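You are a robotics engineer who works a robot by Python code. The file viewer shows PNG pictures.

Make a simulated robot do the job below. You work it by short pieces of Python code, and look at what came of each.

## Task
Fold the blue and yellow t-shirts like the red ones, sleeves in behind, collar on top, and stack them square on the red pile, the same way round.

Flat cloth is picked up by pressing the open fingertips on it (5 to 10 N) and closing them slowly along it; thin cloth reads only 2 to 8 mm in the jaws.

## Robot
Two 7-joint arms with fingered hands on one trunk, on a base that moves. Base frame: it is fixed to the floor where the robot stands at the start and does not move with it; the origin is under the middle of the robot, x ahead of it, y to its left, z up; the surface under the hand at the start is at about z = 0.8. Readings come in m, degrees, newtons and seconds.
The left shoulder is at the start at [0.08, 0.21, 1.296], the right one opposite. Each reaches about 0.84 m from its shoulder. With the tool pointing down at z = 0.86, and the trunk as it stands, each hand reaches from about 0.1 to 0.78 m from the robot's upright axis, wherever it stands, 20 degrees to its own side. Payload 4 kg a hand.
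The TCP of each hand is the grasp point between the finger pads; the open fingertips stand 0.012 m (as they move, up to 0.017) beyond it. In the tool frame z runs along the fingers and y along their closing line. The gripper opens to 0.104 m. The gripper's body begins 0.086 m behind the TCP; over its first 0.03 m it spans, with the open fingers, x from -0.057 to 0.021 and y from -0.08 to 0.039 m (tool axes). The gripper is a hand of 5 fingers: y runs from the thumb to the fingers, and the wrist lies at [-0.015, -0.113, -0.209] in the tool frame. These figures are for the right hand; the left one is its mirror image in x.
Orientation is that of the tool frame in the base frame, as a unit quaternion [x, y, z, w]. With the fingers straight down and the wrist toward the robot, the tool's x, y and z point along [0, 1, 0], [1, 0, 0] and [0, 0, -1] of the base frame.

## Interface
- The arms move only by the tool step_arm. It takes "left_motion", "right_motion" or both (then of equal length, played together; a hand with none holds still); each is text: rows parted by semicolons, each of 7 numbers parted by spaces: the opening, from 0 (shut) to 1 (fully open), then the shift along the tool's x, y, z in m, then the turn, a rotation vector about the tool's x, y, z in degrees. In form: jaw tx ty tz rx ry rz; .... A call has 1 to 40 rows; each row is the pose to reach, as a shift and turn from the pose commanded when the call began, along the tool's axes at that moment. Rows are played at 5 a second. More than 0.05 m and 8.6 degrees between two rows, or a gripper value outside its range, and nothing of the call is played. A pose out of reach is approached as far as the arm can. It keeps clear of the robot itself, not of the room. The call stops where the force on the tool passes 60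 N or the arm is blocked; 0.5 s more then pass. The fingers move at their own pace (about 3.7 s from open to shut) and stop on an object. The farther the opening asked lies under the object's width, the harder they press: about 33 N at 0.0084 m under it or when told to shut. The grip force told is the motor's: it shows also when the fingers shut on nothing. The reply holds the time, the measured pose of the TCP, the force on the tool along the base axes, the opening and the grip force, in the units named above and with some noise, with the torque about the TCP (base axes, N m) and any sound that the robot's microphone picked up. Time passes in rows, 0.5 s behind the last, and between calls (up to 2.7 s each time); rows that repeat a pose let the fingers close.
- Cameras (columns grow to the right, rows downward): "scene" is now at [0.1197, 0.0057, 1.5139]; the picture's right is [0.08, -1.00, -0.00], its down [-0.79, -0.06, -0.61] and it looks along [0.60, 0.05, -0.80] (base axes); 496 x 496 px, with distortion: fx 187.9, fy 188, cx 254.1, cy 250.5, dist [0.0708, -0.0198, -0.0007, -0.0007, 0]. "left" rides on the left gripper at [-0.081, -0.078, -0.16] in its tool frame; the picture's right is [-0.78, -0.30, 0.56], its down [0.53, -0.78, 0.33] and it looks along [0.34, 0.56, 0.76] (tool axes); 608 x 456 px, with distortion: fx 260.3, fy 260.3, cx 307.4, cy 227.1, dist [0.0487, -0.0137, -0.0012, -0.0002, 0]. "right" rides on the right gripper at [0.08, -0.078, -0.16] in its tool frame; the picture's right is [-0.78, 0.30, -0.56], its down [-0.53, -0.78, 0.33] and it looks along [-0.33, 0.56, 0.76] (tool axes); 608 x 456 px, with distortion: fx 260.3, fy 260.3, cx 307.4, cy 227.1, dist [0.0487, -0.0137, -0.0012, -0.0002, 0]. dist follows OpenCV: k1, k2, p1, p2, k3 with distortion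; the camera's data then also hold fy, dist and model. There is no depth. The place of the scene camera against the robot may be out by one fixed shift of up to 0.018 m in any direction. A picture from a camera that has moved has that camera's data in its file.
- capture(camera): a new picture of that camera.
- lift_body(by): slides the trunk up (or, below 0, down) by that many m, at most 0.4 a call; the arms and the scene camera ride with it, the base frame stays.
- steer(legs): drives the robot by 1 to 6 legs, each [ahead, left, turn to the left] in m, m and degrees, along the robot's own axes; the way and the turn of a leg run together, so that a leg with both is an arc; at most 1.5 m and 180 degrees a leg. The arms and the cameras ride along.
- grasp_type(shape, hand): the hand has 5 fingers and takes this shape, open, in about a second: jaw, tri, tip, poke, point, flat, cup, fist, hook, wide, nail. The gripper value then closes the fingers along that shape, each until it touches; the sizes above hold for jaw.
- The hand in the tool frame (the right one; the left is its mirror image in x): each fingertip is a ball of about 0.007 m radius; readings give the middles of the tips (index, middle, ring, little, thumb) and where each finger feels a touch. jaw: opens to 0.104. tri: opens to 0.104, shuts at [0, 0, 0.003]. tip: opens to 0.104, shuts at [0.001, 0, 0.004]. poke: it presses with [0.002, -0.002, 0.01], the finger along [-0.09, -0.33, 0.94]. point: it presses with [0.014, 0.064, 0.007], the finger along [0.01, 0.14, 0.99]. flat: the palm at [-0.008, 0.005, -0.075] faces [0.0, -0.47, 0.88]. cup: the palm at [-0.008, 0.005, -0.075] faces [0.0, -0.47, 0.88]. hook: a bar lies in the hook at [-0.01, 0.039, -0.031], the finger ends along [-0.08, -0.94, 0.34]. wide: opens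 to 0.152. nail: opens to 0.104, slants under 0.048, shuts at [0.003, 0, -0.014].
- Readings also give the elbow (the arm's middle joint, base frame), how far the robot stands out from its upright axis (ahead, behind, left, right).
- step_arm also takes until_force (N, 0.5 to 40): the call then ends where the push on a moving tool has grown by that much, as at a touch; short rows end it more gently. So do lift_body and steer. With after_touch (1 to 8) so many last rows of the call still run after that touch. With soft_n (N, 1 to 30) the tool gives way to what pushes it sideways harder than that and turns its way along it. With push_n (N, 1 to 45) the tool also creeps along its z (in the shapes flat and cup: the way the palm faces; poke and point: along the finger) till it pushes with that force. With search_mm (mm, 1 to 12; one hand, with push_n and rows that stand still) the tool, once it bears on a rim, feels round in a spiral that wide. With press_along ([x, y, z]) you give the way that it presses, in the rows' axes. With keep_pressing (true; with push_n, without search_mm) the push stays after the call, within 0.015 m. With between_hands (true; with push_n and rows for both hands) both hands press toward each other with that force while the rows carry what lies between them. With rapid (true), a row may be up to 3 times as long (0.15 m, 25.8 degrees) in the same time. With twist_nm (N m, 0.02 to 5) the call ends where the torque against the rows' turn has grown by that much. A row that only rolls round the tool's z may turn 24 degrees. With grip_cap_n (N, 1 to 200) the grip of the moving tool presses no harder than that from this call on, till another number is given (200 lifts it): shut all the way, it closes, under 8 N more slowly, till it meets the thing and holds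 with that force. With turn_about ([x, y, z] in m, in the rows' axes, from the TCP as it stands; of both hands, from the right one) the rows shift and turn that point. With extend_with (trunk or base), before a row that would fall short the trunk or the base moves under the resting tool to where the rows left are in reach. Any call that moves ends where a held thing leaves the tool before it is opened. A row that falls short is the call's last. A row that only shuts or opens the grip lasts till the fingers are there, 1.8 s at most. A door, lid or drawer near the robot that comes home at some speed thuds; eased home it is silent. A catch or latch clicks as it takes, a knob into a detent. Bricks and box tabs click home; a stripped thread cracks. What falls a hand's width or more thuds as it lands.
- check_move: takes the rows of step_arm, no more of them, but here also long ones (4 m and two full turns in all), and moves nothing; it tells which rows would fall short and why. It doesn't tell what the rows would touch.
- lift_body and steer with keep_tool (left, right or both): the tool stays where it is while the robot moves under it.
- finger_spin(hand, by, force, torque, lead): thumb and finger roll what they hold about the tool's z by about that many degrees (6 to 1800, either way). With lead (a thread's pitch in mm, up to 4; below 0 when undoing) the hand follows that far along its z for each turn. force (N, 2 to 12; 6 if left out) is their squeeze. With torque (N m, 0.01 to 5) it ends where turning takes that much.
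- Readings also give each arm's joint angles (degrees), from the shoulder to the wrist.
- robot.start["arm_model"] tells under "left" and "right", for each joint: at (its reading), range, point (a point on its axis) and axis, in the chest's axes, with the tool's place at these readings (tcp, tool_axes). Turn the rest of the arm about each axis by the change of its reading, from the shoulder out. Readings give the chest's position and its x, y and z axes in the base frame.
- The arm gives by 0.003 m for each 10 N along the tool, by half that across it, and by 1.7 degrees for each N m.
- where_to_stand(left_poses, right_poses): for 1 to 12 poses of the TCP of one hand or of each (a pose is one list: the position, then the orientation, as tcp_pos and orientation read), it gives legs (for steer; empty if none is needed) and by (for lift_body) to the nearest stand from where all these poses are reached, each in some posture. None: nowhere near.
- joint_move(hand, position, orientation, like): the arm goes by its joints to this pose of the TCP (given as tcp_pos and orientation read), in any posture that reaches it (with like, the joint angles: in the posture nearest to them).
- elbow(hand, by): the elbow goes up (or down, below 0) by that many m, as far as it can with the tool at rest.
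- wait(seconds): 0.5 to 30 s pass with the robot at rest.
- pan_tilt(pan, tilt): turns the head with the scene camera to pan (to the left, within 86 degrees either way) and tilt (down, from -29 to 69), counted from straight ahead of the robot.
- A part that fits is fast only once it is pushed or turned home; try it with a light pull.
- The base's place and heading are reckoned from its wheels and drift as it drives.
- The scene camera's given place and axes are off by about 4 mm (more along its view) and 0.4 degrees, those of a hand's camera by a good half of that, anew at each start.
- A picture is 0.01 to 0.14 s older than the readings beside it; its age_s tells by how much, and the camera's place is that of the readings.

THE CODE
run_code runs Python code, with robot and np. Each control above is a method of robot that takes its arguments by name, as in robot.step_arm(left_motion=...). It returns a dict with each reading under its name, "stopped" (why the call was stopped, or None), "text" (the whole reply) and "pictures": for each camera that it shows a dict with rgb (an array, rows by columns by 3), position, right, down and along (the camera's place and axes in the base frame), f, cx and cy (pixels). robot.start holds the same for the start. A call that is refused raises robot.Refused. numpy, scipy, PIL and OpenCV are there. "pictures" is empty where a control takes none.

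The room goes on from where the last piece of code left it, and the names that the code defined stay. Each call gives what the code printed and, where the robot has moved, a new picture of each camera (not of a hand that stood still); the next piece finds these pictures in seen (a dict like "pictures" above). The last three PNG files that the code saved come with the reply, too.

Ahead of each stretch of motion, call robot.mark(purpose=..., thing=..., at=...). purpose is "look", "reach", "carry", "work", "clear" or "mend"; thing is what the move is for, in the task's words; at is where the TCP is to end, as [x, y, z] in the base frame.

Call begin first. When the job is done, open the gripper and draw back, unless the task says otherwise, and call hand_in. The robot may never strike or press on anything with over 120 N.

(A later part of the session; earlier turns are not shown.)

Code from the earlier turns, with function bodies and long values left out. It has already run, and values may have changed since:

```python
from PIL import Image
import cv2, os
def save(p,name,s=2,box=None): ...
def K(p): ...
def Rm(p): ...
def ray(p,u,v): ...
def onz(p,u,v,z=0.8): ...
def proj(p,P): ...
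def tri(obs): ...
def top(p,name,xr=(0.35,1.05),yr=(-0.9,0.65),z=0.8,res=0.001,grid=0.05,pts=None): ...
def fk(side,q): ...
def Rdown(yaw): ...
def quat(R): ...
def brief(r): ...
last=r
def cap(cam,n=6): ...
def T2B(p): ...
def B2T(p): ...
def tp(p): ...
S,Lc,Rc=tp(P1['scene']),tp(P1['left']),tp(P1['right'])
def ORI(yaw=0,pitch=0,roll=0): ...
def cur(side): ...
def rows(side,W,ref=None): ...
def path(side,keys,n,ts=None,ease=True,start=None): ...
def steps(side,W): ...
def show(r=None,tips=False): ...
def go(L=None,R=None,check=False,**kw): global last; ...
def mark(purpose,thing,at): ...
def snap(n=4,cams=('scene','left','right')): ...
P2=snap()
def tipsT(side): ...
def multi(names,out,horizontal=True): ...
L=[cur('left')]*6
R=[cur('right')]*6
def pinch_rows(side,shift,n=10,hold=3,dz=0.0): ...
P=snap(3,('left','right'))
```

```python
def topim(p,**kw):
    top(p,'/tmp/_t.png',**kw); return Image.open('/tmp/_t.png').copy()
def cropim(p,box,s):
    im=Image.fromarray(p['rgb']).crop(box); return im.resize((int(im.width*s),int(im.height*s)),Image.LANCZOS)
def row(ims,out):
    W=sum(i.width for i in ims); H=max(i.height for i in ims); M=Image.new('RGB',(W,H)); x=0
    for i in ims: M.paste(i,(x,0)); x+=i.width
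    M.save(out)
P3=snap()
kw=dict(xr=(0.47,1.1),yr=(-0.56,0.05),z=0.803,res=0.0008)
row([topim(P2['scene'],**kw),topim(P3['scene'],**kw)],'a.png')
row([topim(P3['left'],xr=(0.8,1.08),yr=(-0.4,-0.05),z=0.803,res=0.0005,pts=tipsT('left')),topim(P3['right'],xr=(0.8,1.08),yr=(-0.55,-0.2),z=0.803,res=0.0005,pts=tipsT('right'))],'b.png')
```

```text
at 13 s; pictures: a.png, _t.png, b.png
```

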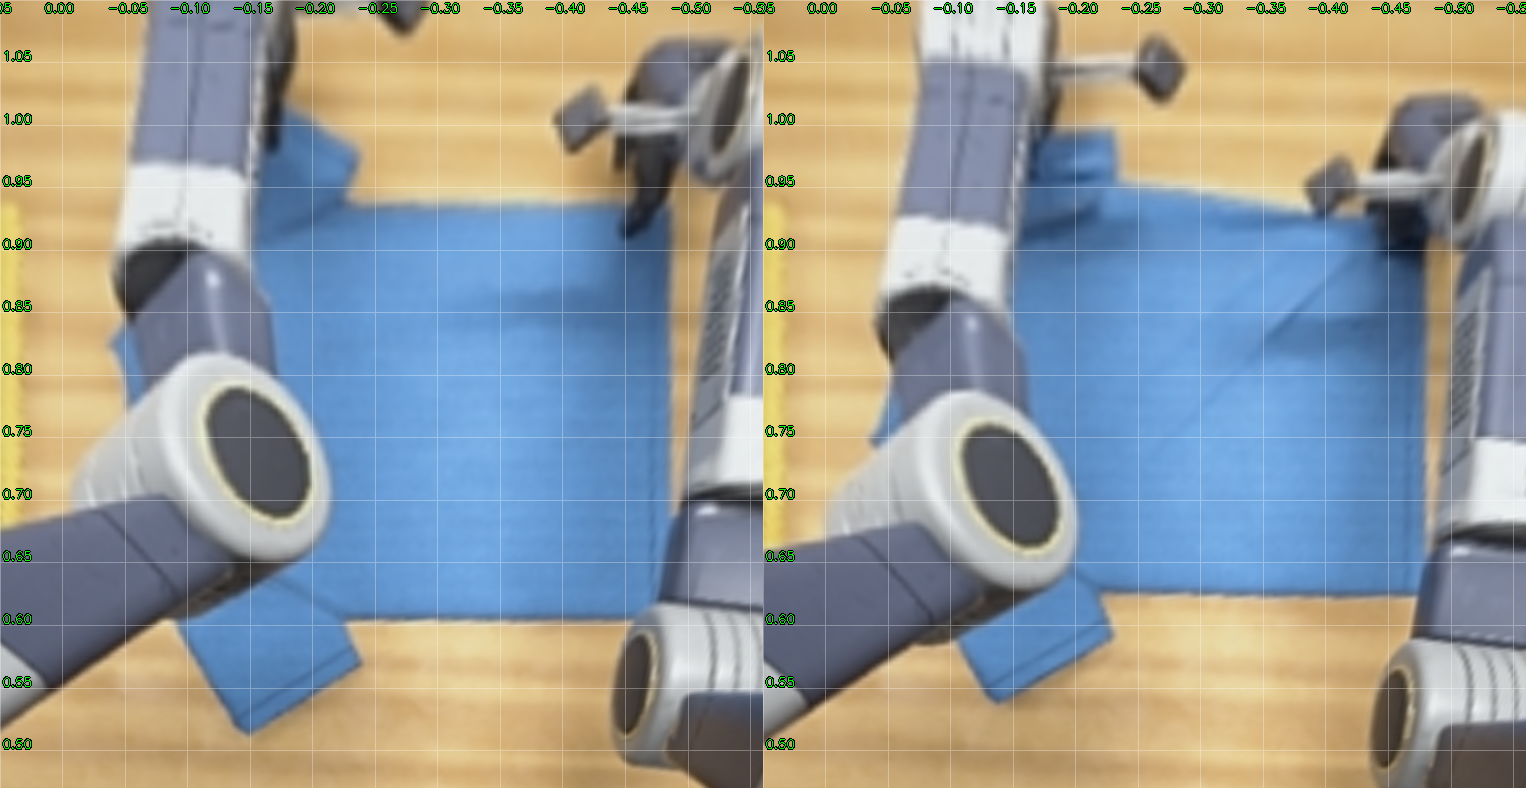

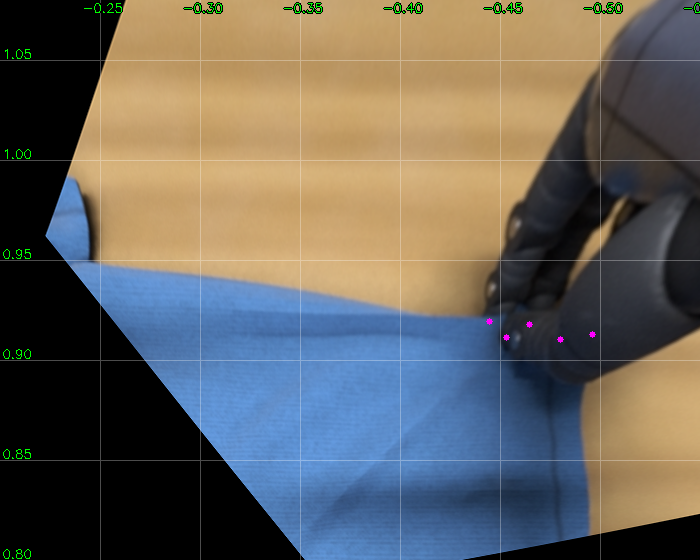

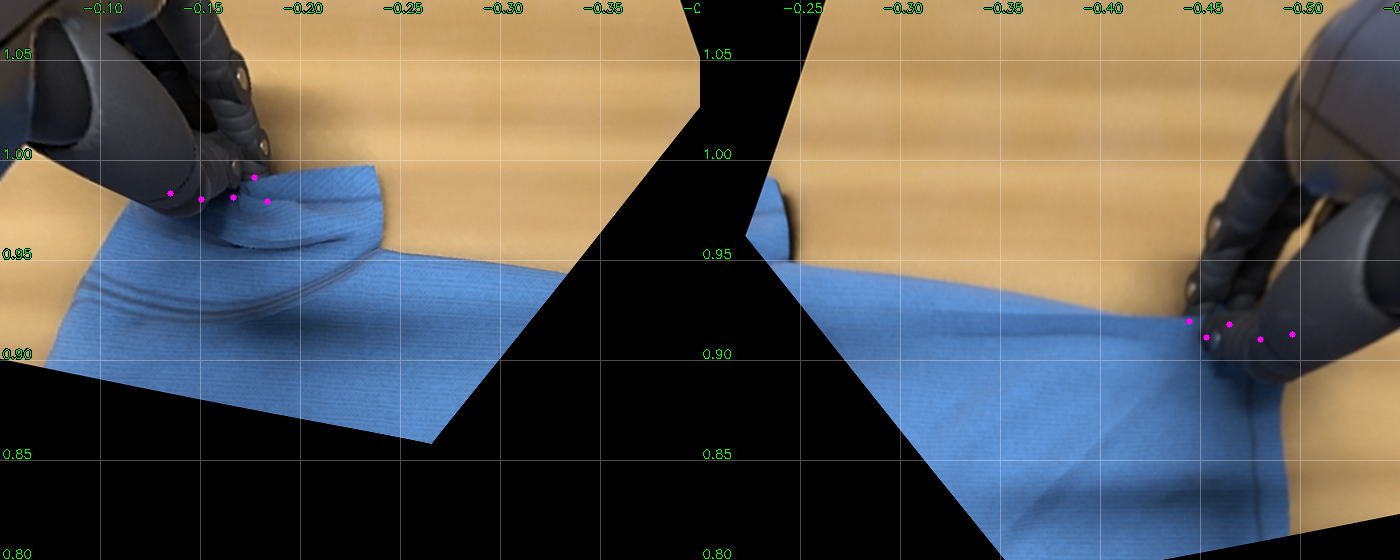

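```python
def topim(p,**kw):
    kw=dict(kw); xr=kw.get('xr'); yr=kw.get('yr'); res=kw.get('res',0.001); grid=kw.pop('grid',0.05); pts=kw.pop('pts',None)
    im=top(p,None,grid=0,**kw)
    if grid:
        ov=im.copy()
        gx=np.arange(np.ceil(xr[0]/grid)*grid,xr[1],grid); gy=np.arange(np.ceil(yr[0]/grid)*grid,yr[1],grid)
        for g in gx: r=int(round((xr[1]-g)/res)); cv2.line(ov,(0,r),(im.shape[1],r),(255,255,255),1)
        for g in gy: c=int(round((yr[1]-g)/res)); cv2.line(ov,(c,0),(c,im.shape[0]),(255,255,255),1)
        im=cv2.addWeighted(ov,0.3,im,0.7,0)
        for g in gx:
            r=int(round((xr[1]-g)/res)); cv2.putText(im,'%.2f'%g,(2,r-2),0,0.42,(0,0,0),2);cv2.putText(im,'%.2f'%g,(2,r-2),0,0.42,(0,255,0),1)
        for g in gy:
            c=int(round((yr[1]-g)/res)); cv2.putText(im,'%.2f'%g,(c-18,12),0,0.42,(0,0,0),2);cv2.putText(im,'%.2f'%g,(c-18,12),0,0.42,(0,255,0),1)
    if pts is not None:
        for q in pts: cv2.circle(im,(int(round((yr[1]-q[1])/res)),int(round((xr[1]-q[0])/res))),3,(255,0,255),-1)
    return Image.fromarray(im)
def arc(side,end,h,n):
    c=cur(side); e=np.array(end,float); W=[]
    for i in range(1,n+1):
        s=i/n; s=0.6*s+0.4*(0.5-0.5*np.cos(np.pi*s)); f=0.5-0.5*np.cos(np.pi*s)
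        w=c+(e-c)*f; w[2]=c[2]+(e[2]-c[2])*s+h*np.sin(np.pi*s); w[3:6]=c[3:6]+(e[3:6]-c[3:6])*s; W.append(w)
    return np.array(W)
L=arc('left',[0.772,-0.175,0.832,0,28,0,0],0.08,16); R=arc('right',[0.835,-0.45,0.826,0,28,0,0],0.028,16)
go(L,R,check=True)
mark('work','blue t-shirt',L[-1])
go(L,R); show(tips=True)
```

```text
left max step [0.025 2.081]
right max step [0.009 2.062]
every row is in reach
left fingertips at the last pose, as now bent (base frame): [[0.784, -0.111, 0.828], [0.784, -0.093, 0.829], [0.782, -0.078, 0.829], [0.777, -0.062, 0.842], [0.791, -0.102, 0.841]]
right fingertips at the last pose, as now bent (base frame): [[0.88, -0.364, 0.821], [0.88, -0.382, 0.821], [0.875, -0.399, 0.822], [0.871, -0.415, 0.833], [0.872, -0.372, 0.824]]
t 15.1 stopped stopped in row 8 (left hand): the held thing left the tool; the commanded pose is now the measured one
left [ 0.8854 -0.1768  0.8936] [ 0.  12.7  0.1] F [ 2.1 -0.7 -1.2] open 0.0011 grip 33.2 elbow [ 0.427 -0.162  1.037] q [-71.3, 31.8, 70.5, 82.7, -31.9, -43.9, 2.6]
   tips [[-0.0061, 0.0016, 0.0017], [0.0115, 0.0037, 0.0017], [0.0267, 0.0017, -0.0001], [0.0422, 0.0055, -0.0113], [0.0004, 0.0133, -0.0073]]
right [ 0.8739 -0.4513  0.8395] [-0.1 12.5  0.1] F [-2.  -0.2 -0.3] open 0.0007 grip 33.3 elbow [ 0.418 -0.433  0.995] q [3.8, 7.7, 2.6, 83.3, 6.8, -41.8, -9.4]
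   tips [[0.0078, 0.0102, 0.0043], [-0.011, 0.0078, 0.0051], [-0.0266, 0.0022, -0.0006], [-0.0429, 0.0044, -0.0116], [0.001, 0.0048, -0.0012]]
  >> left joints allow a turn about the tool's z of: [170.0, -140.0]
  >> right joints allow a turn about the tool's z of: [170.0, -170.0]
  >> stopped in row 8 (left hand): the held thing left the tool; the commanded pose is now the measured one
at 15 s; pictures: scene, right, left
```

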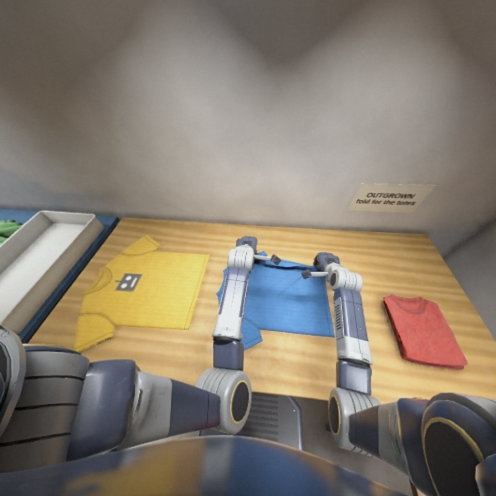

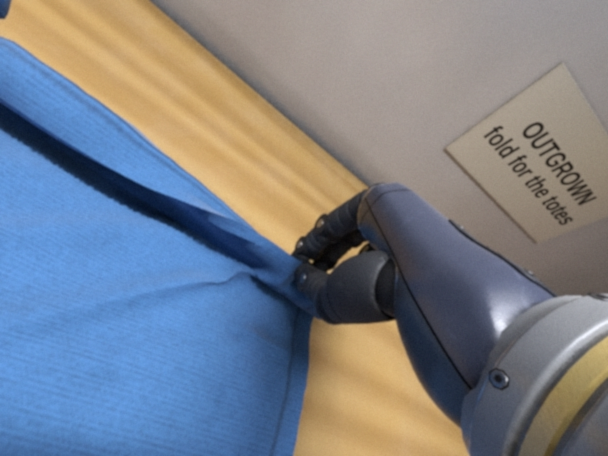

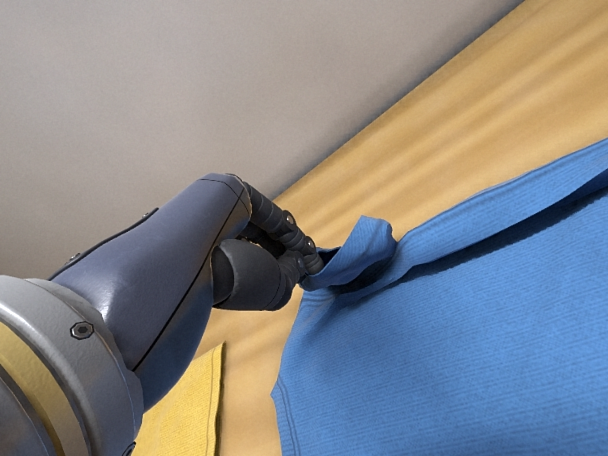

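```python
P=snap(3)
row([cropim(P['left'],(230,180,470,380),3.5),cropim(P['right'],(130,170,370,370),3.5)],'a.png')
row([cropim(P['scene'],(200,220,360,360),6)],'b.png')
```

```text
at 16 s; pictures: a.png, b.png
```

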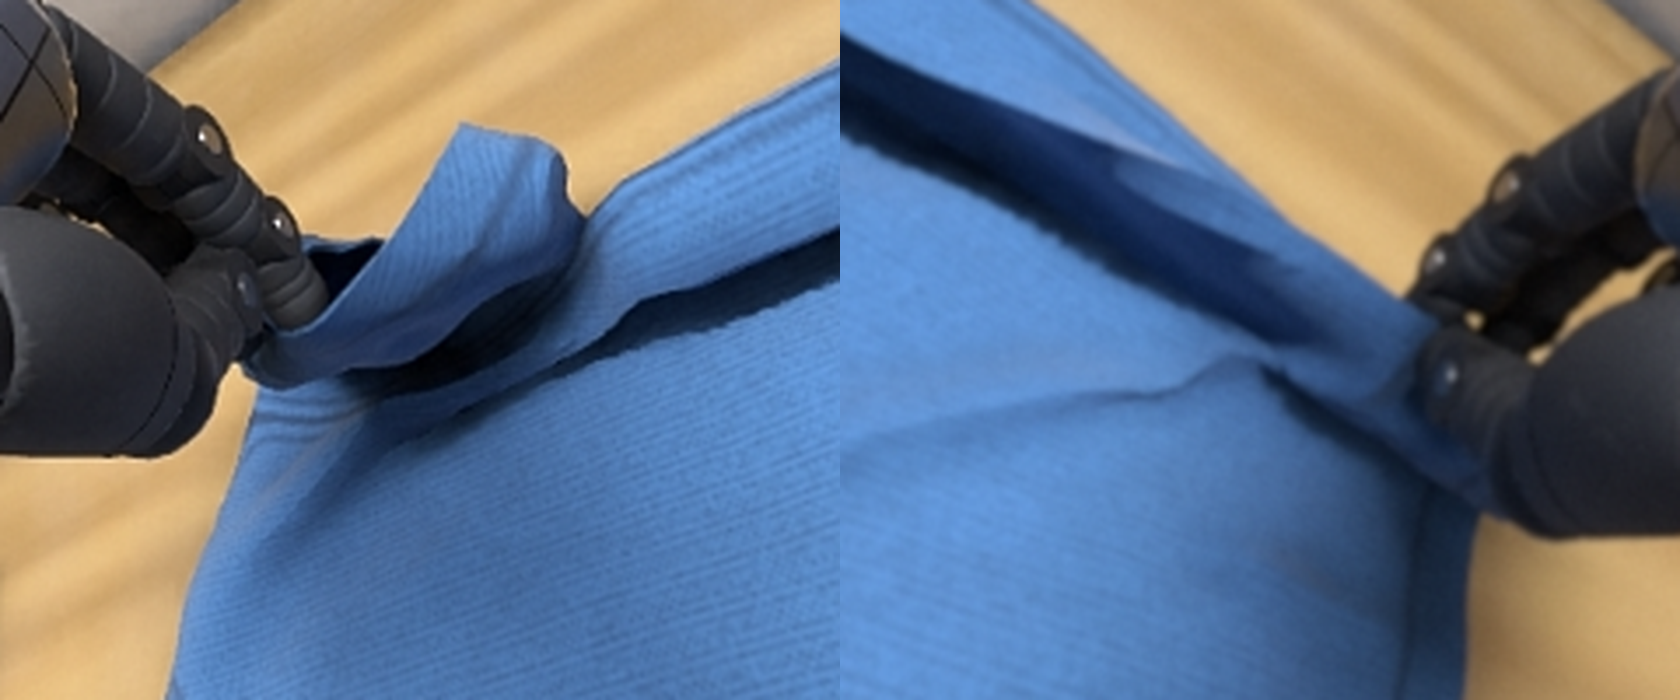

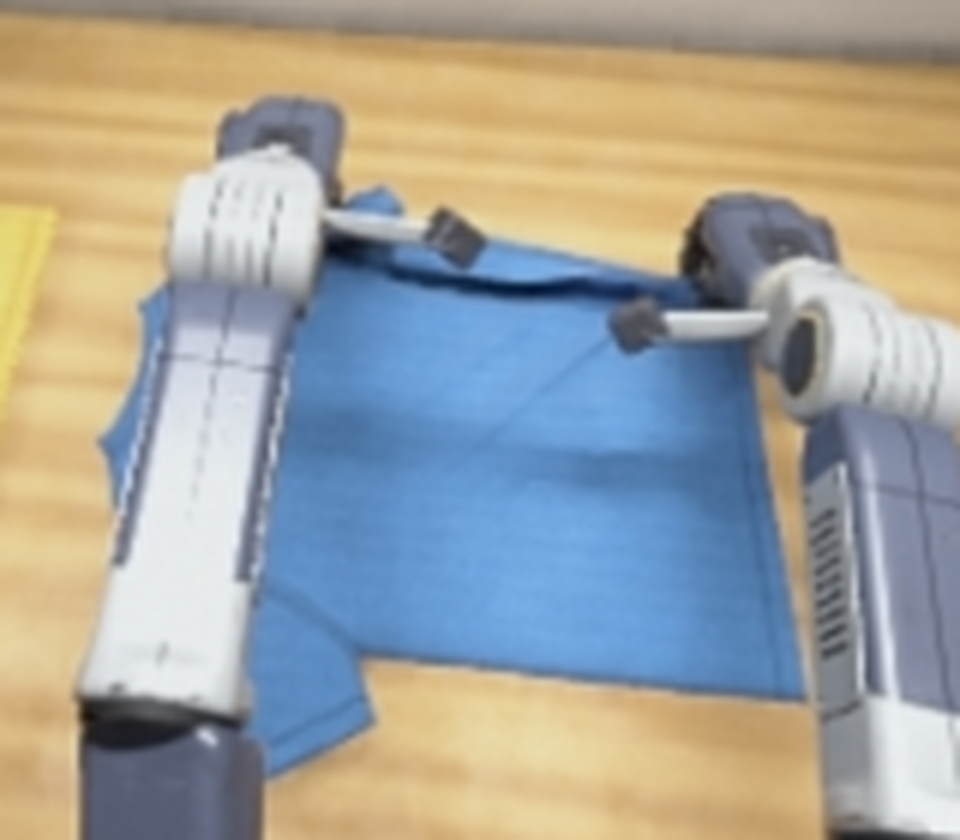

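```python
L=path('left',[[0.82,-0.175,0.885,0,21,0,0],[0.765,-0.175,0.835,0,28,0,0]],9)
R=path('right',[[0.845,-0.45,0.842,0,21,0,0],[0.815,-0.45,0.827,0,28,0,0]],9)
mark('work','blue t-shirt',L[-1])
go(L,R); show()
P=snap(3)
kw=dict(xr=(0.47,1.05),yr=(-0.56,0.05),z=0.805,res=0.0008)
row([topim(P['scene'],**kw)],'a.png')
kw=dict(xr=(0.7,1.0),yr=(-0.54,-0.02),z=0.805,res=0.00065)
row([topim(P['left'],**kw),topim(P['right'],**kw)],'b.png')
```

```text
t 18.7 stopped None
left [ 0.7641 -0.1758  0.8345] [-0.2 28.   0.2] F [ 1.6 -0.3 -2.6] open 0.0015 grip 3.1 elbow [0.39  0.08  1.009] q [-93.6, -14.8, 39.2, 89.4, -58.1, -51.9, 85.6]
right [ 0.8144 -0.4496  0.8275] [-0.1 27.9 -0. ] F [ 0.2  1.  -0.5] open 0.0007 grip 33.1 elbow [ 0.319 -0.43   1.005] q [-0.2, -11.1, 6.7, 88.6, 26.3, -14.1, -27.1]
  >> left joints allow a turn about the tool's z of: [40.0, -270.0]
  >> right joints allow a turn about the tool's z of: [0.0, 0.0]
at 19 s; pictures: scene, right, left, a.png, b.png
```

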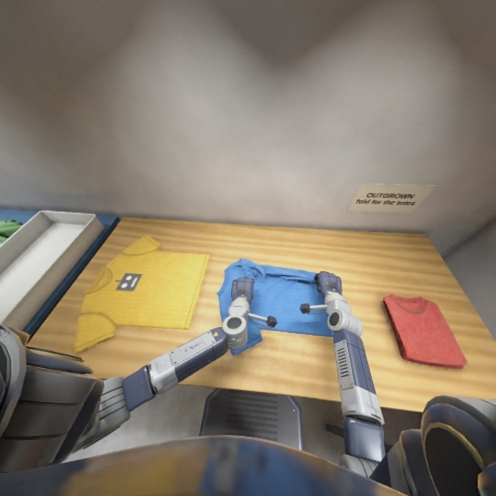

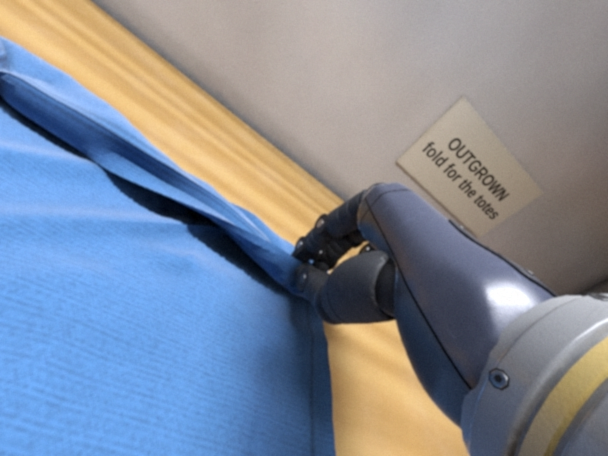

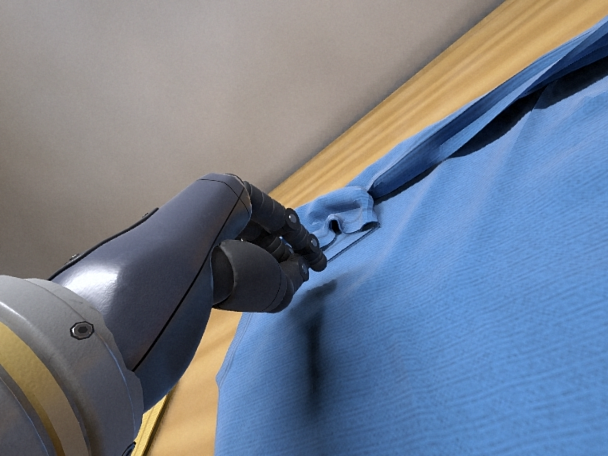

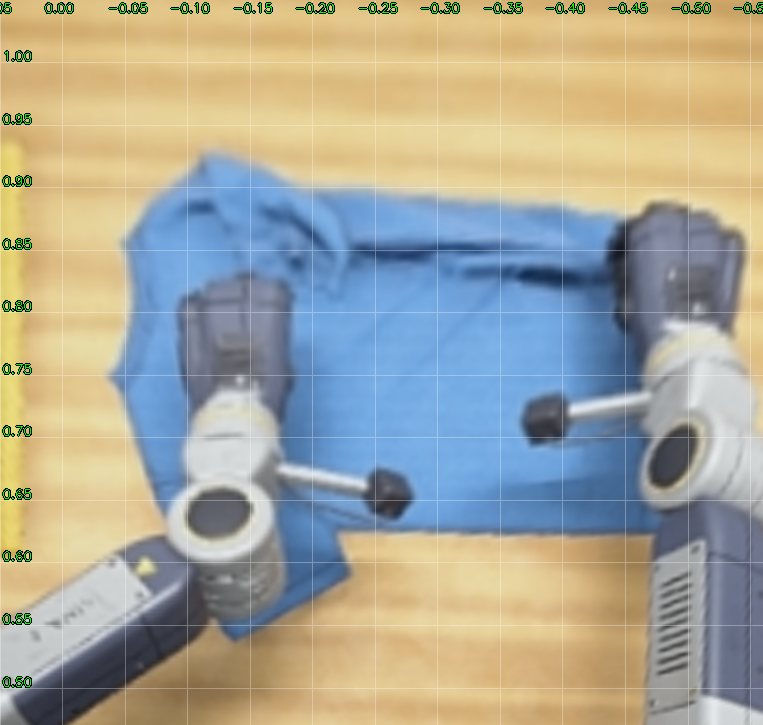

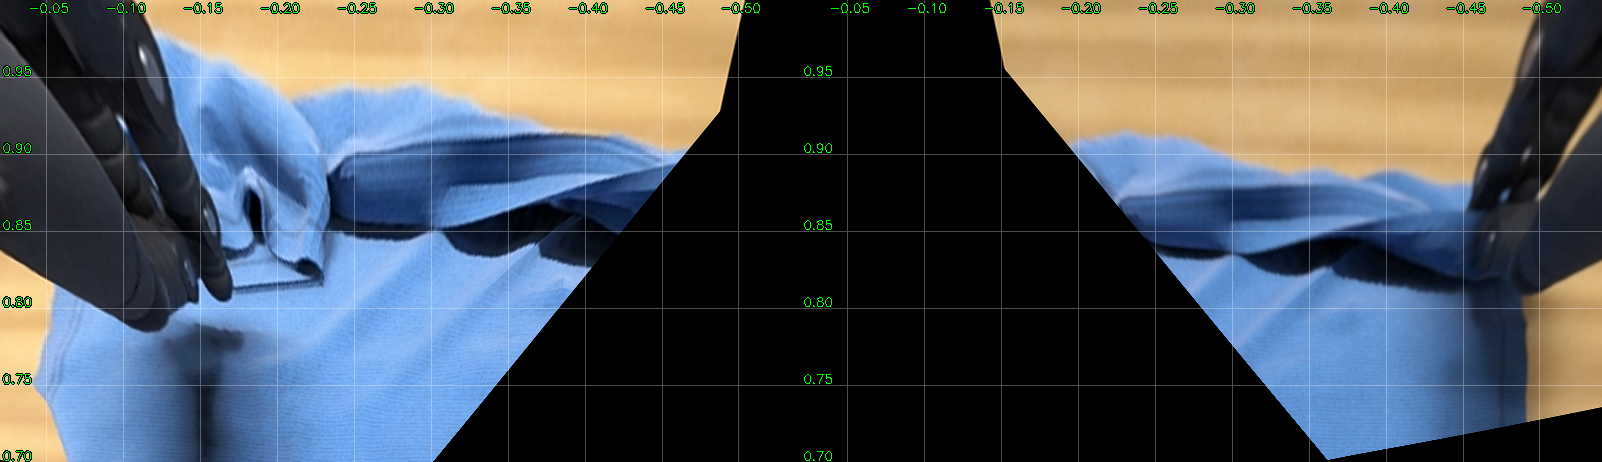

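```python
show(tips=True)
P4=snap(6)
row([cropim(P4['left'],(270,150,430,290),6),cropim(P4['scene'],(215,245,295,315),10)],'a.png')
print(P4['left']['position'],P4['right']['position'],P4['scene']['position'])
```

```text
t 18.7 stopped None
left [ 0.7641 -0.1758  0.8345] [-0.2 28.   0.2] F [ 1.6 -0.3 -2.6] open 0.0015 grip 3.1 elbow [0.39  0.08  1.009] q [-93.6, -14.8, 39.2, 89.4, -58.1, -51.9, 85.6]
   tips [[-0.0084, 0.0031, 0.0028], [0.0114, 0.0024, 0.0031], [0.0269, 0.0028, 0.0008], [0.043, 0.0057, -0.0116], [-0.0002, 0.0089, -0.0051]]
right [ 0.8144 -0.4496  0.8275] [-0.1 27.9 -0. ] F [ 0.2  1.  -0.5] open 0.0007 grip 33.1 elbow [ 0.319 -0.43   1.005] q [-0.2, -11.1, 6.7, 88.6, 26.3, -14.1, -27.1]
   tips [[0.0081, 0.0101, 0.0033], [-0.011, 0.0078, 0.0051], [-0.0266, 0.0022, -0.0006], [-0.0429, 0.0044, -0.0116], [0.0007, 0.0023, -0.0014]]
  >> left joints allow a turn about the tool's z of: [40.0, -270.0]
  >> right joints allow a turn about the tool's z of: [0.0, 0.0]
[ 0.62052519 -0.25629461  0.9383    ] [ 0.67112372 -0.3689441   0.932     ] [ 0.4346774  -0.21528195  1.5137    ]
at 19 s; pictures: a.png
```

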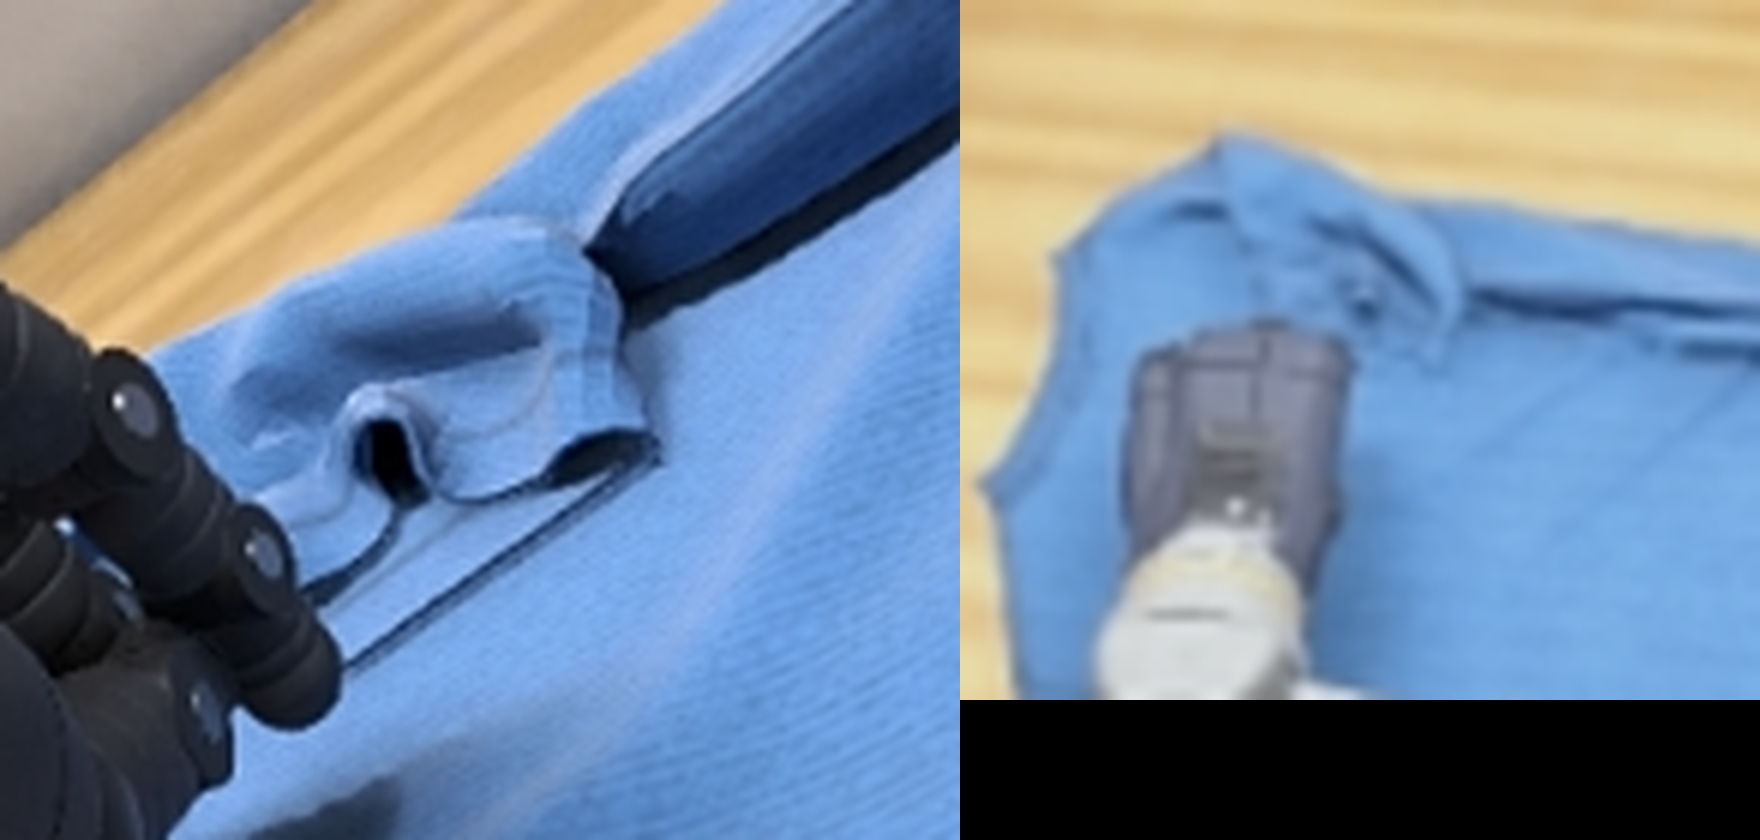

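```python
def drawtips(p,T,box,s):
    im=np.array(cropim(p,box,s)); uv=proj(p,T)
    for q,t in zip(uv,T):
        rr=0.007/np.linalg.norm(t-p['position'])*p['f']*s
        cv2.circle(im,(int((q[0]-box[0]+.5)*s),int((q[1]-box[1]+.5)*s)),int(rr),(255,0,255),1)
    return Image.fromarray(im)
row([drawtips(P4['left'],tipsT('left'),(240,200,370,330),6),drawtips(P4['right'],tipsT('right'),(250,200,380,330),6)],'a.png')
def shifted(p,d):
    q=dict(p); q['position']=p['position']+np.array(d); return q
Sx=shifted(P4['scene'],(0,-0.006,0)); Lx=shifted(P4['left'],(-0.003,0,-0.002))
print('loop top',tri([(Lx,333,215),(Sx,254.5,272.5)]))
print('underarm corner',tri([(Lx,379,225),(Sx,262,281.5)]))
print('loop foot',onz(Lx,337,234,0.808),'lower cuff edge',onz(Lx,330,260,0.805),onz(Lx,379,226,0.805))
print('tip',onz(Sx,243,276,0.808),onz(Sx,240,274,0.808))
```

```text
loop top (array([ 0.84717633, -0.19236245,  0.81953199]), [array([-1.7,  2.1]), array([ 0.6, -0.2])])
underarm corner (array([ 0.81647886, -0.2265018 ,  0.80099236]), [array([-2.1,  2. ]), array([ 0.6, -0.1])])
loop foot [ 0.83243432 -0.18946545  0.808     ] lower cuff edge [ 0.80528603 -0.17610442  0.805     ] [ 0.81023343 -0.22935927  0.805     ]
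tip [ 0.83175561 -0.14157779  0.808     ] [ 0.84048704 -0.12755281  0.808     ]
at 19 s; pictures: a.png
```

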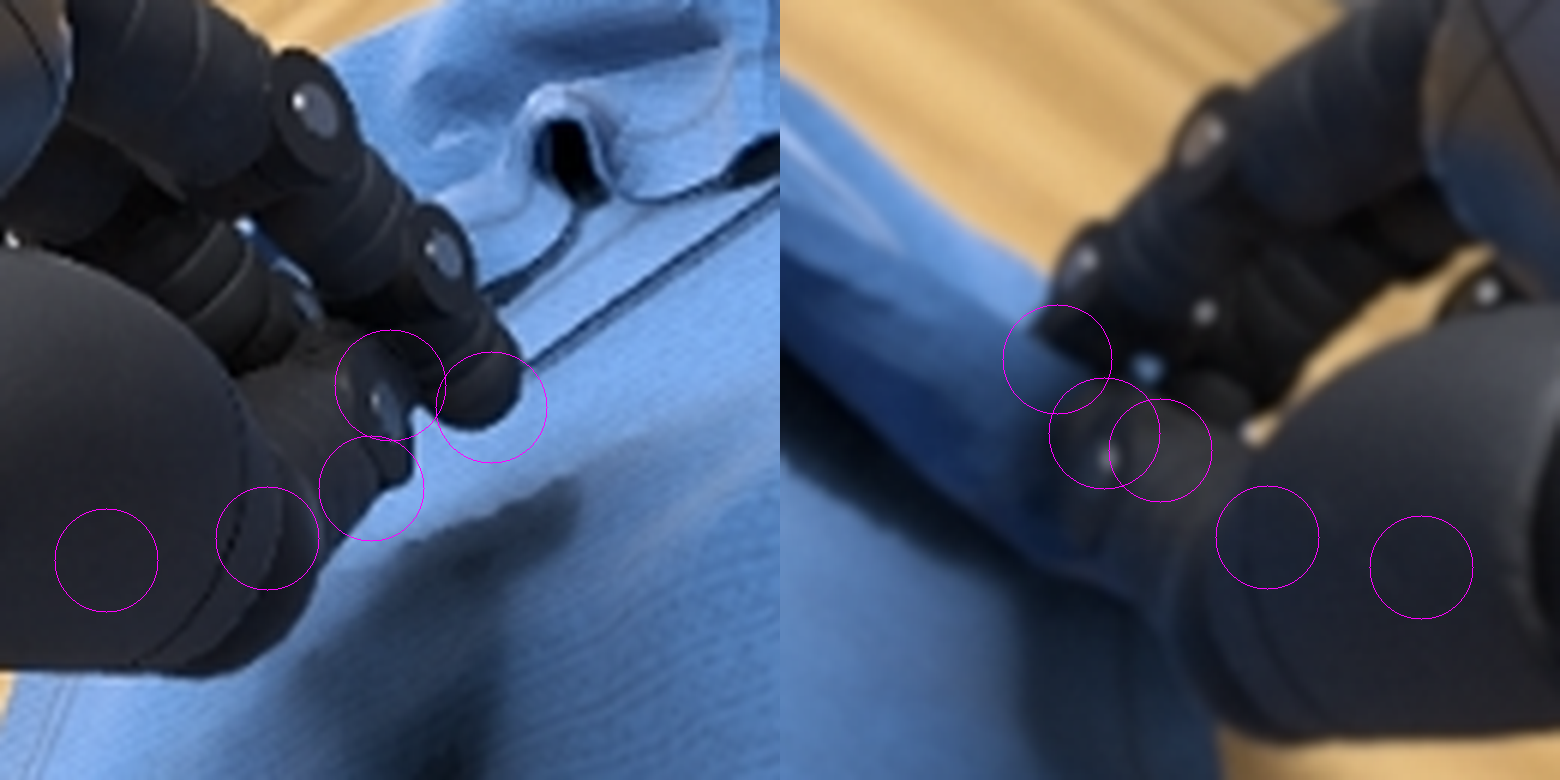

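```python
CORR={'left':(0.0027,0.003),'right':(-0.0007,-0.0012),'scene':(0.006,0.0)}
def fix(p,c):
    q=tp(p); q['position']=q['position']+CORR[c][0]*q['right']+CORR[c][1]*q['down']; return q
def snap(n=3,cams=('scene','left','right')): return {c:fix(cap(c,n),c) for c in cams}
L=path('left',[[0.80,-0.178,0.865,-35,12,0,0.3],[0.835,-0.186,0.85,-70,0,0,0.3]],13)
go(L,check=True)
mark('mend','blue t-shirt sleeve',L[-1])
go(L); show(tips=True)
P5=snap()
row([drawtips(P5['left'],tipsT('left'),(200,150,460,400),3.2),topim(P5['left'],xr=(0.72,0.96),yr=(-0.3,-0.06),z=0.81,res=0.0003,pts=tipsT('left'))],'a.png')
```

```text
left max step [0.008 7.409]
every row is in reach
left fingertips at the last pose, as now bent (base frame): [[0.842, -0.115, 0.847], [0.861, -0.106, 0.847], [0.874, -0.1, 0.85], [0.89, -0.096, 0.862], [0.852, -0.117, 0.855]]
t 22.2 stopped None
left [ 0.8351 -0.1853  0.8496] [-70.    0.2   0.1] F [0.9 0.5 0.3] open 0.0292 grip 0.1 elbow [ 0.512 -0.13   1.044] q [-39.7, 35.5, 54.8, 67.1, 8.6, -82.9, -81.8]
   tips [[-0.0056, 0.0228, 0.0053], [0.0103, 0.0224, 0.0036], [0.0267, 0.023, -0.0003], [0.0429, 0.0248, -0.0118], [-0.0008, -0.0241, 0.0029]]
right [ 0.8144 -0.4499  0.8275] [-0.1 27.9 -0. ] F [-0.1  0.1 -1.7] open 0.0007 grip 32.4 elbow [ 0.319 -0.43   1.005] q [-0.1, -11.2, 6.7, 88.8, 26.3, -14.1, -27.1]
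   tips [[0.0081, 0.0101, 0.0033], [-0.011, 0.0078, 0.0051], [-0.0266, 0.0022, -0.0006], [-0.0429, 0.0044, -0.0116], [0.0007, 0.0023, -0.0014]]
  >> left joints allow a turn about the tool's z of: [70.0, -180.0]
at 23 s; pictures: scene, left, a.png
```

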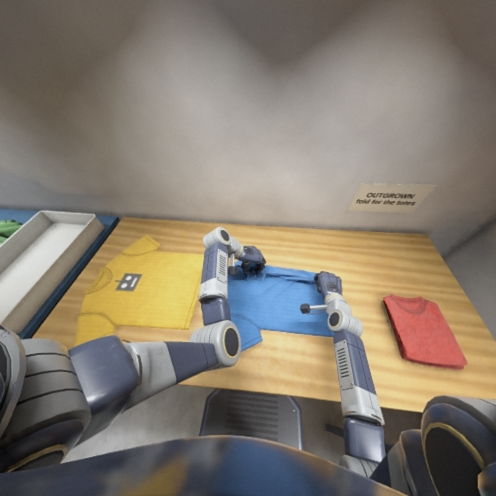

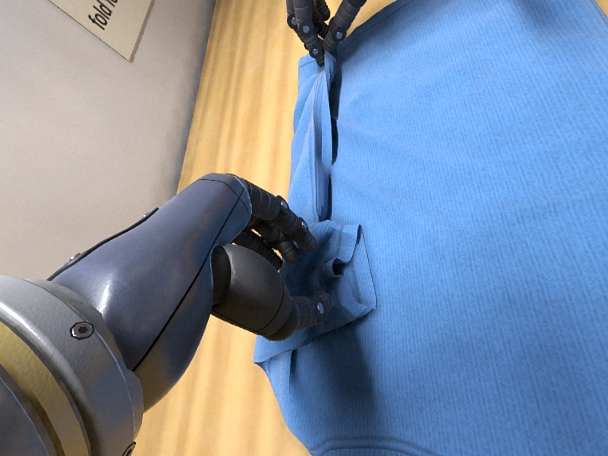

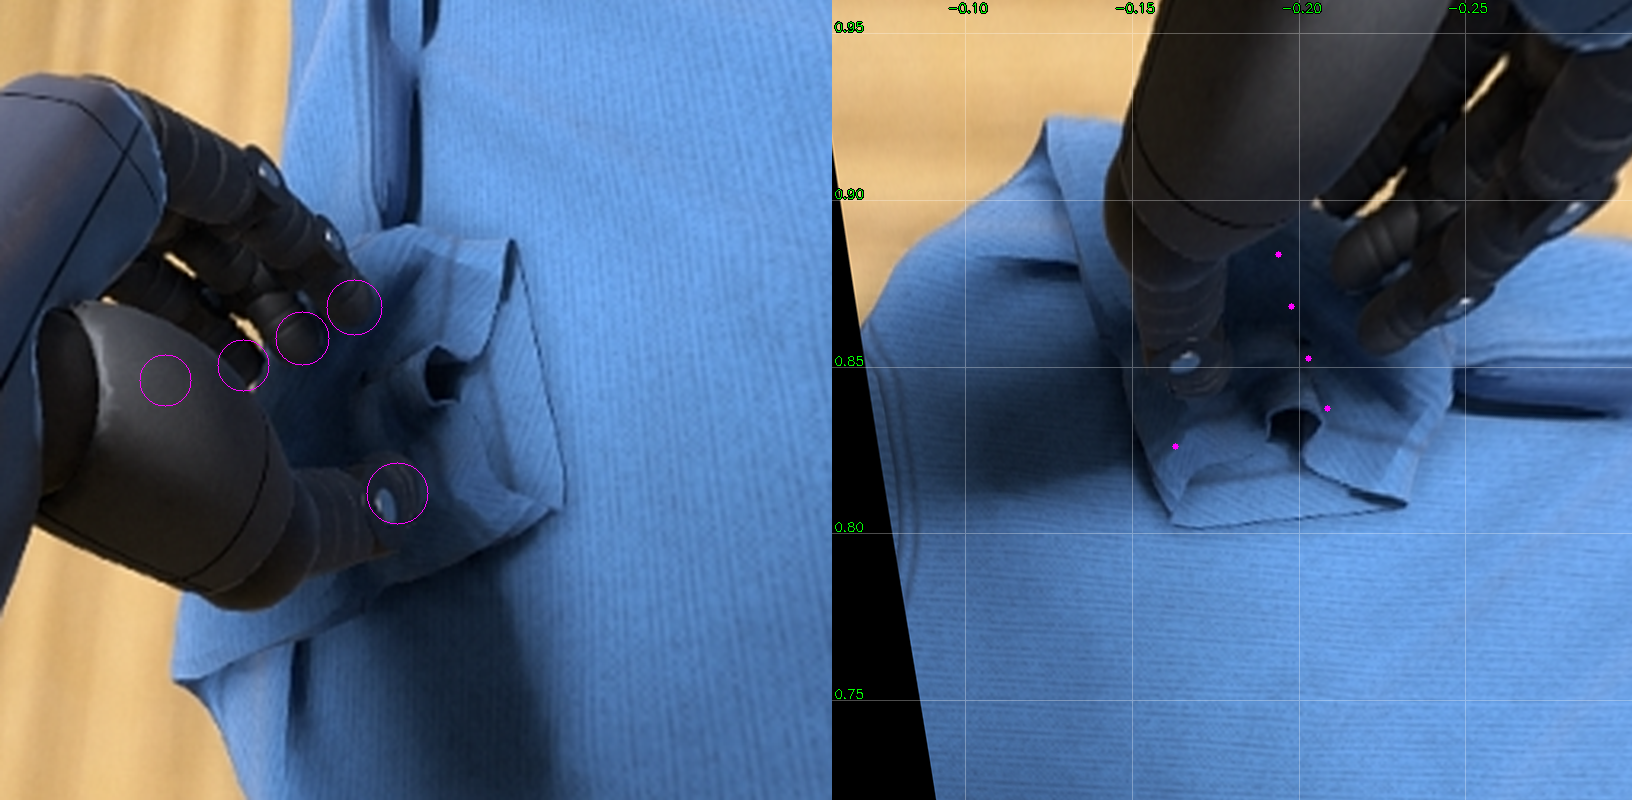

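```python
L=list(path('left',[[0.833,-0.192,0.818,-78,0,0,0.32]],5))
for j in np.linspace(0.28,0,7): L.append(np.r_[L[4][:6],j])
L+= [L[-1]]*2
mark('mend','blue t-shirt sleeve',L[-1])
go(L,grip_cap_n=12); show(tips=True)
P=snap(3,('left',))
row([drawtips(P['left'],tipsT('left'),(220,170,430,380),4)],'a.png')
```

```text
t 27.1 stopped None
left [ 0.8331 -0.1929  0.8188] [-78.    0.    0.1] F [ 0.8 -0.8  0.5] open 0.0067 grip 12.1 elbow [ 0.526 -0.126  1.049] q [-36.1, 37.0, 53.6, 57.7, 8.2, -81.2, -90.7]
   tips [[-0.0059, 0.0073, 0.0028], [0.0112, 0.0081, 0.002], [0.0277, 0.0041, 0.0006], [0.0419, 0.0067, -0.012], [-0.0015, -0.0042, -0.0006]]
right [ 0.8145 -0.4499  0.8274] [-0.1 27.9 -0. ] F [-0.1  0.  -1.7] open 0.0007 grip 33.0 elbow [ 0.319 -0.43   1.005] q [-0.2, -11.2, 6.7, 88.7, 26.4, -14.0, -27.2]
   tips [[0.0081, 0.0101, 0.0033], [-0.011, 0.0078, 0.0051], [-0.0266, 0.0022, -0.0006], [-0.0429, 0.0044, -0.0116], [0.0007, 0.0023, -0.0014]]
  >> left_mean force: [0.81, -0.67, 0.71]
  >> right_mean force: [-0.17, 0.04, -1.72]
  >> left joints allow a turn about the tool's z of: [50.0, -180.0]
at 27 s; pictures: scene, left, a.png
```

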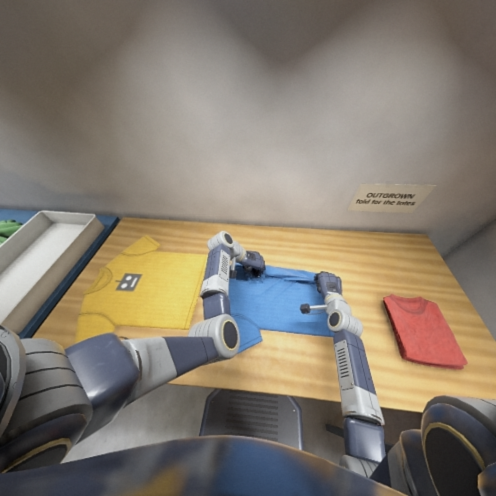

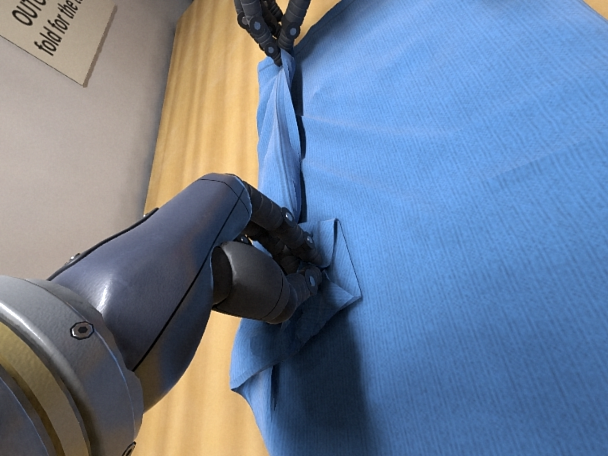

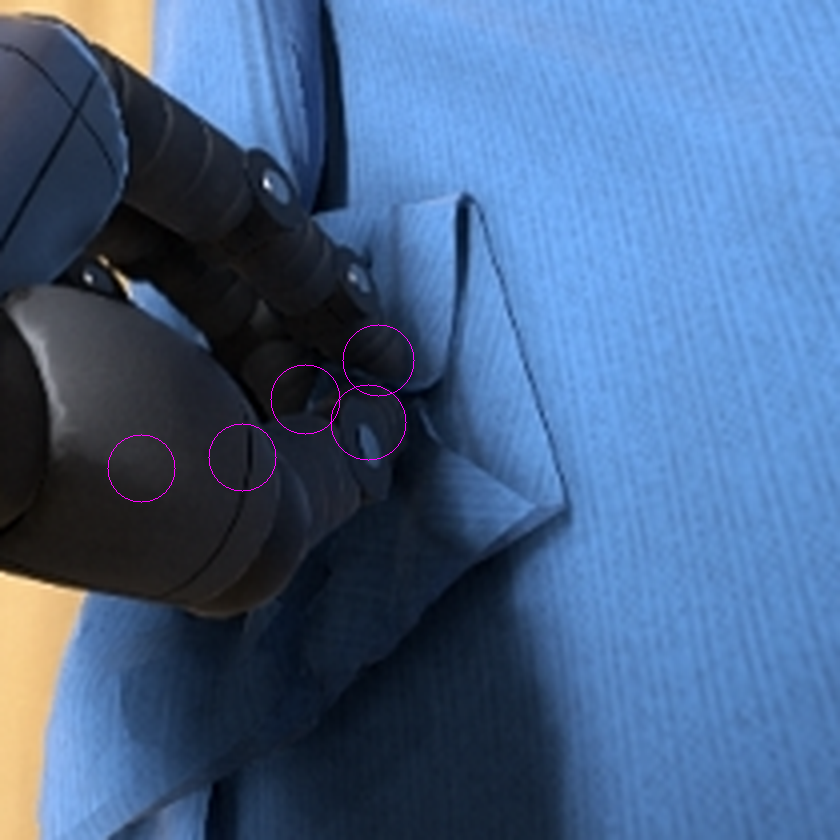

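```python
L=path('left',[[0.80,-0.193,0.845,-72,0,0,0],[0.745,-0.195,0.828,-58,0,0,0]],10)
mark('work','blue t-shirt sleeve',L[-1])
go(L); show()
P=snap(3)
row([topim(P['scene'],xr=(0.5,1.0),yr=(-0.56,0.05),z=0.805,res=0.0008),topim(P['left'],xr=(0.6,0.98),yr=(-0.52,0.0),z=0.807,res=0.0006)],'a.png')
```

```text
t 30.5 stopped None
left [ 0.7451 -0.1944  0.8284] [-58.   -0.1  -0.2] F [ 0.9  0.4 -0.6] open 0.0037 grip 11.4 elbow [ 0.399 -0.071  1.   ] q [-69.8, 12.6, 65.4, 88.3, 19.2, -72.3, -57.7]
right [ 0.8145 -0.4498  0.8275] [-0.1 27.9 -0. ] F [ 0.   0.1 -1.8] open 0.0007 grip 32.8 elbow [ 0.319 -0.43   1.004] q [-0.1, -11.1, 6.7, 88.7, 26.2, -14.1, -27.1]
  >> left joints allow a turn about the tool's z of: [140.0, -220.0]
at 30 s; pictures: scene, left, a.png
```

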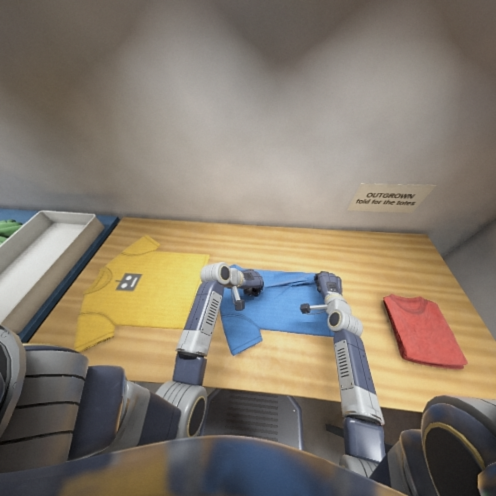

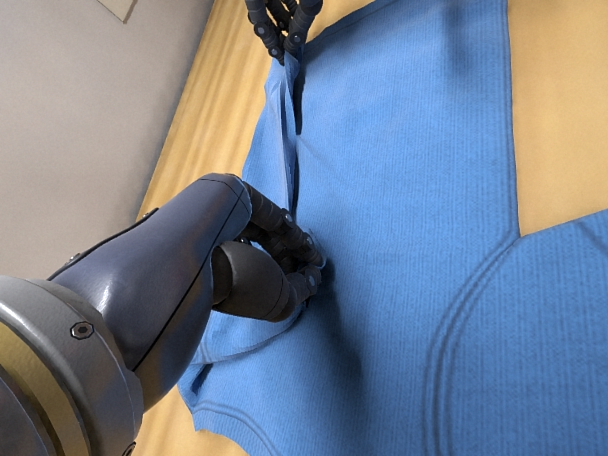

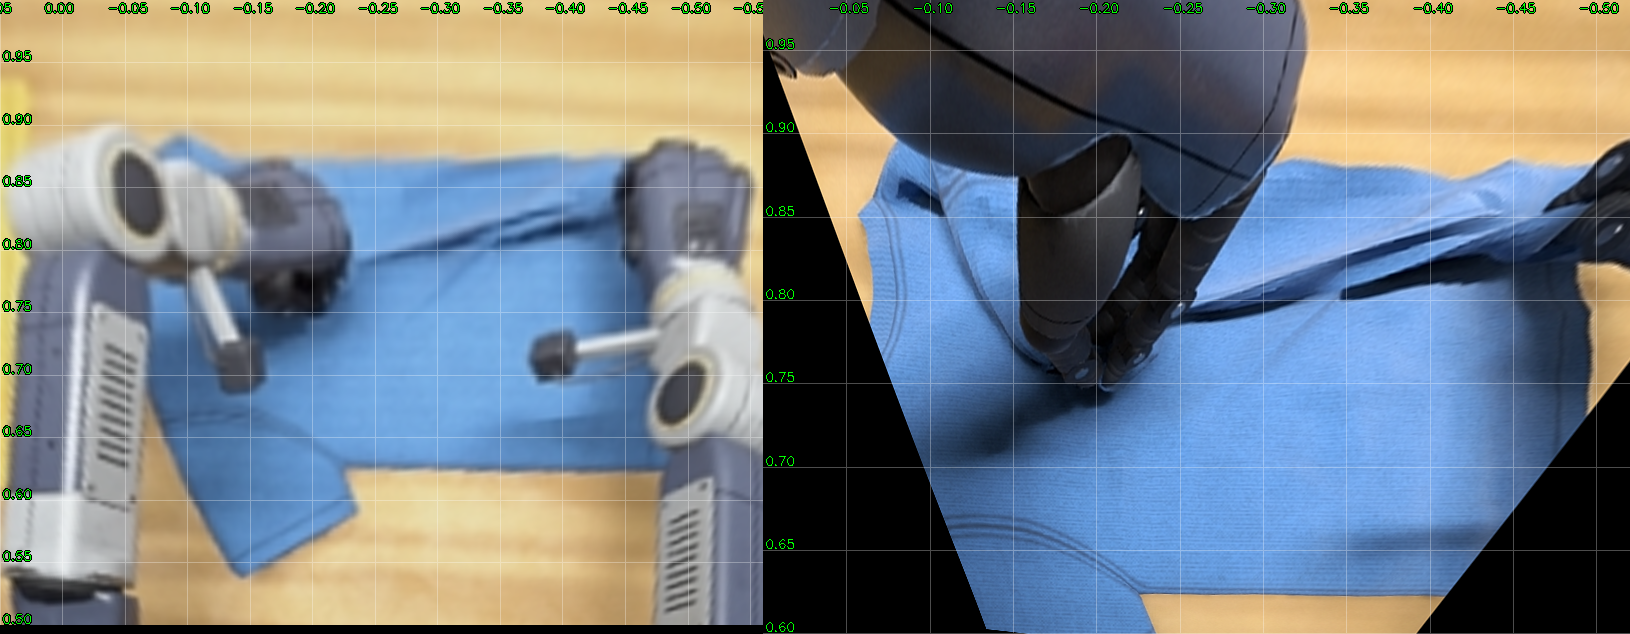

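```python
cl,cr=cur('left'),cur('right')
Lr=[np.r_[cl[0],cl[1],z,cl[3:6],j] for z,j in ((0.824,0.05),(0.822,0.12),(0.822,0.2),(0.823,0.26))]
Rr=[np.r_[u,cr[1],z,cr[3:6],j] for u,z,j in ((0.812,0.826,0.05),(0.809,0.826,0.12),(0.806,0.827,0.2),(0.803,0.829,0.26))]
L2=path('left',[[0.735,-0.195,0.865,-58,0,0,0.3],[0.63,-0.18,0.88,-60,0,0,0.3],[0.568,-0.176,0.845,-60,0,0,0.3]],18,ts=[0.25,0.65,1],start=Lr[-1])
R2=path('right',[[0.785,-0.45,0.868,12,22,0,0.3],[0.69,-0.452,0.885,58,8,0,0.3],[0.636,-0.453,0.845,90,0,0,0.3]],18,ts=[0.22,0.62,1],start=Rr[-1])
L=np.vstack([Lr,L2]); R=np.vstack([Rr,R2])
go(L,R,check=True)
```

```text
left max step [0.024 0.526]
right max step [0.02  9.649]
every row is in reach
left fingertips at the last pose, as now bent (base frame): [[0.581, -0.134, 0.84], [0.594, -0.123, 0.841], [0.605, -0.111, 0.844], [0.619, -0.103, 0.856], [0.579, -0.12, 0.843]]
right fingertips at the last pose, as now bent (base frame): [[0.665, -0.384, 0.84], [0.684, -0.384, 0.839], [0.701, -0.389, 0.844], [0.716, -0.386, 0.856], [0.673, -0.391, 0.845]]
at 30 s; pictures: scene
```

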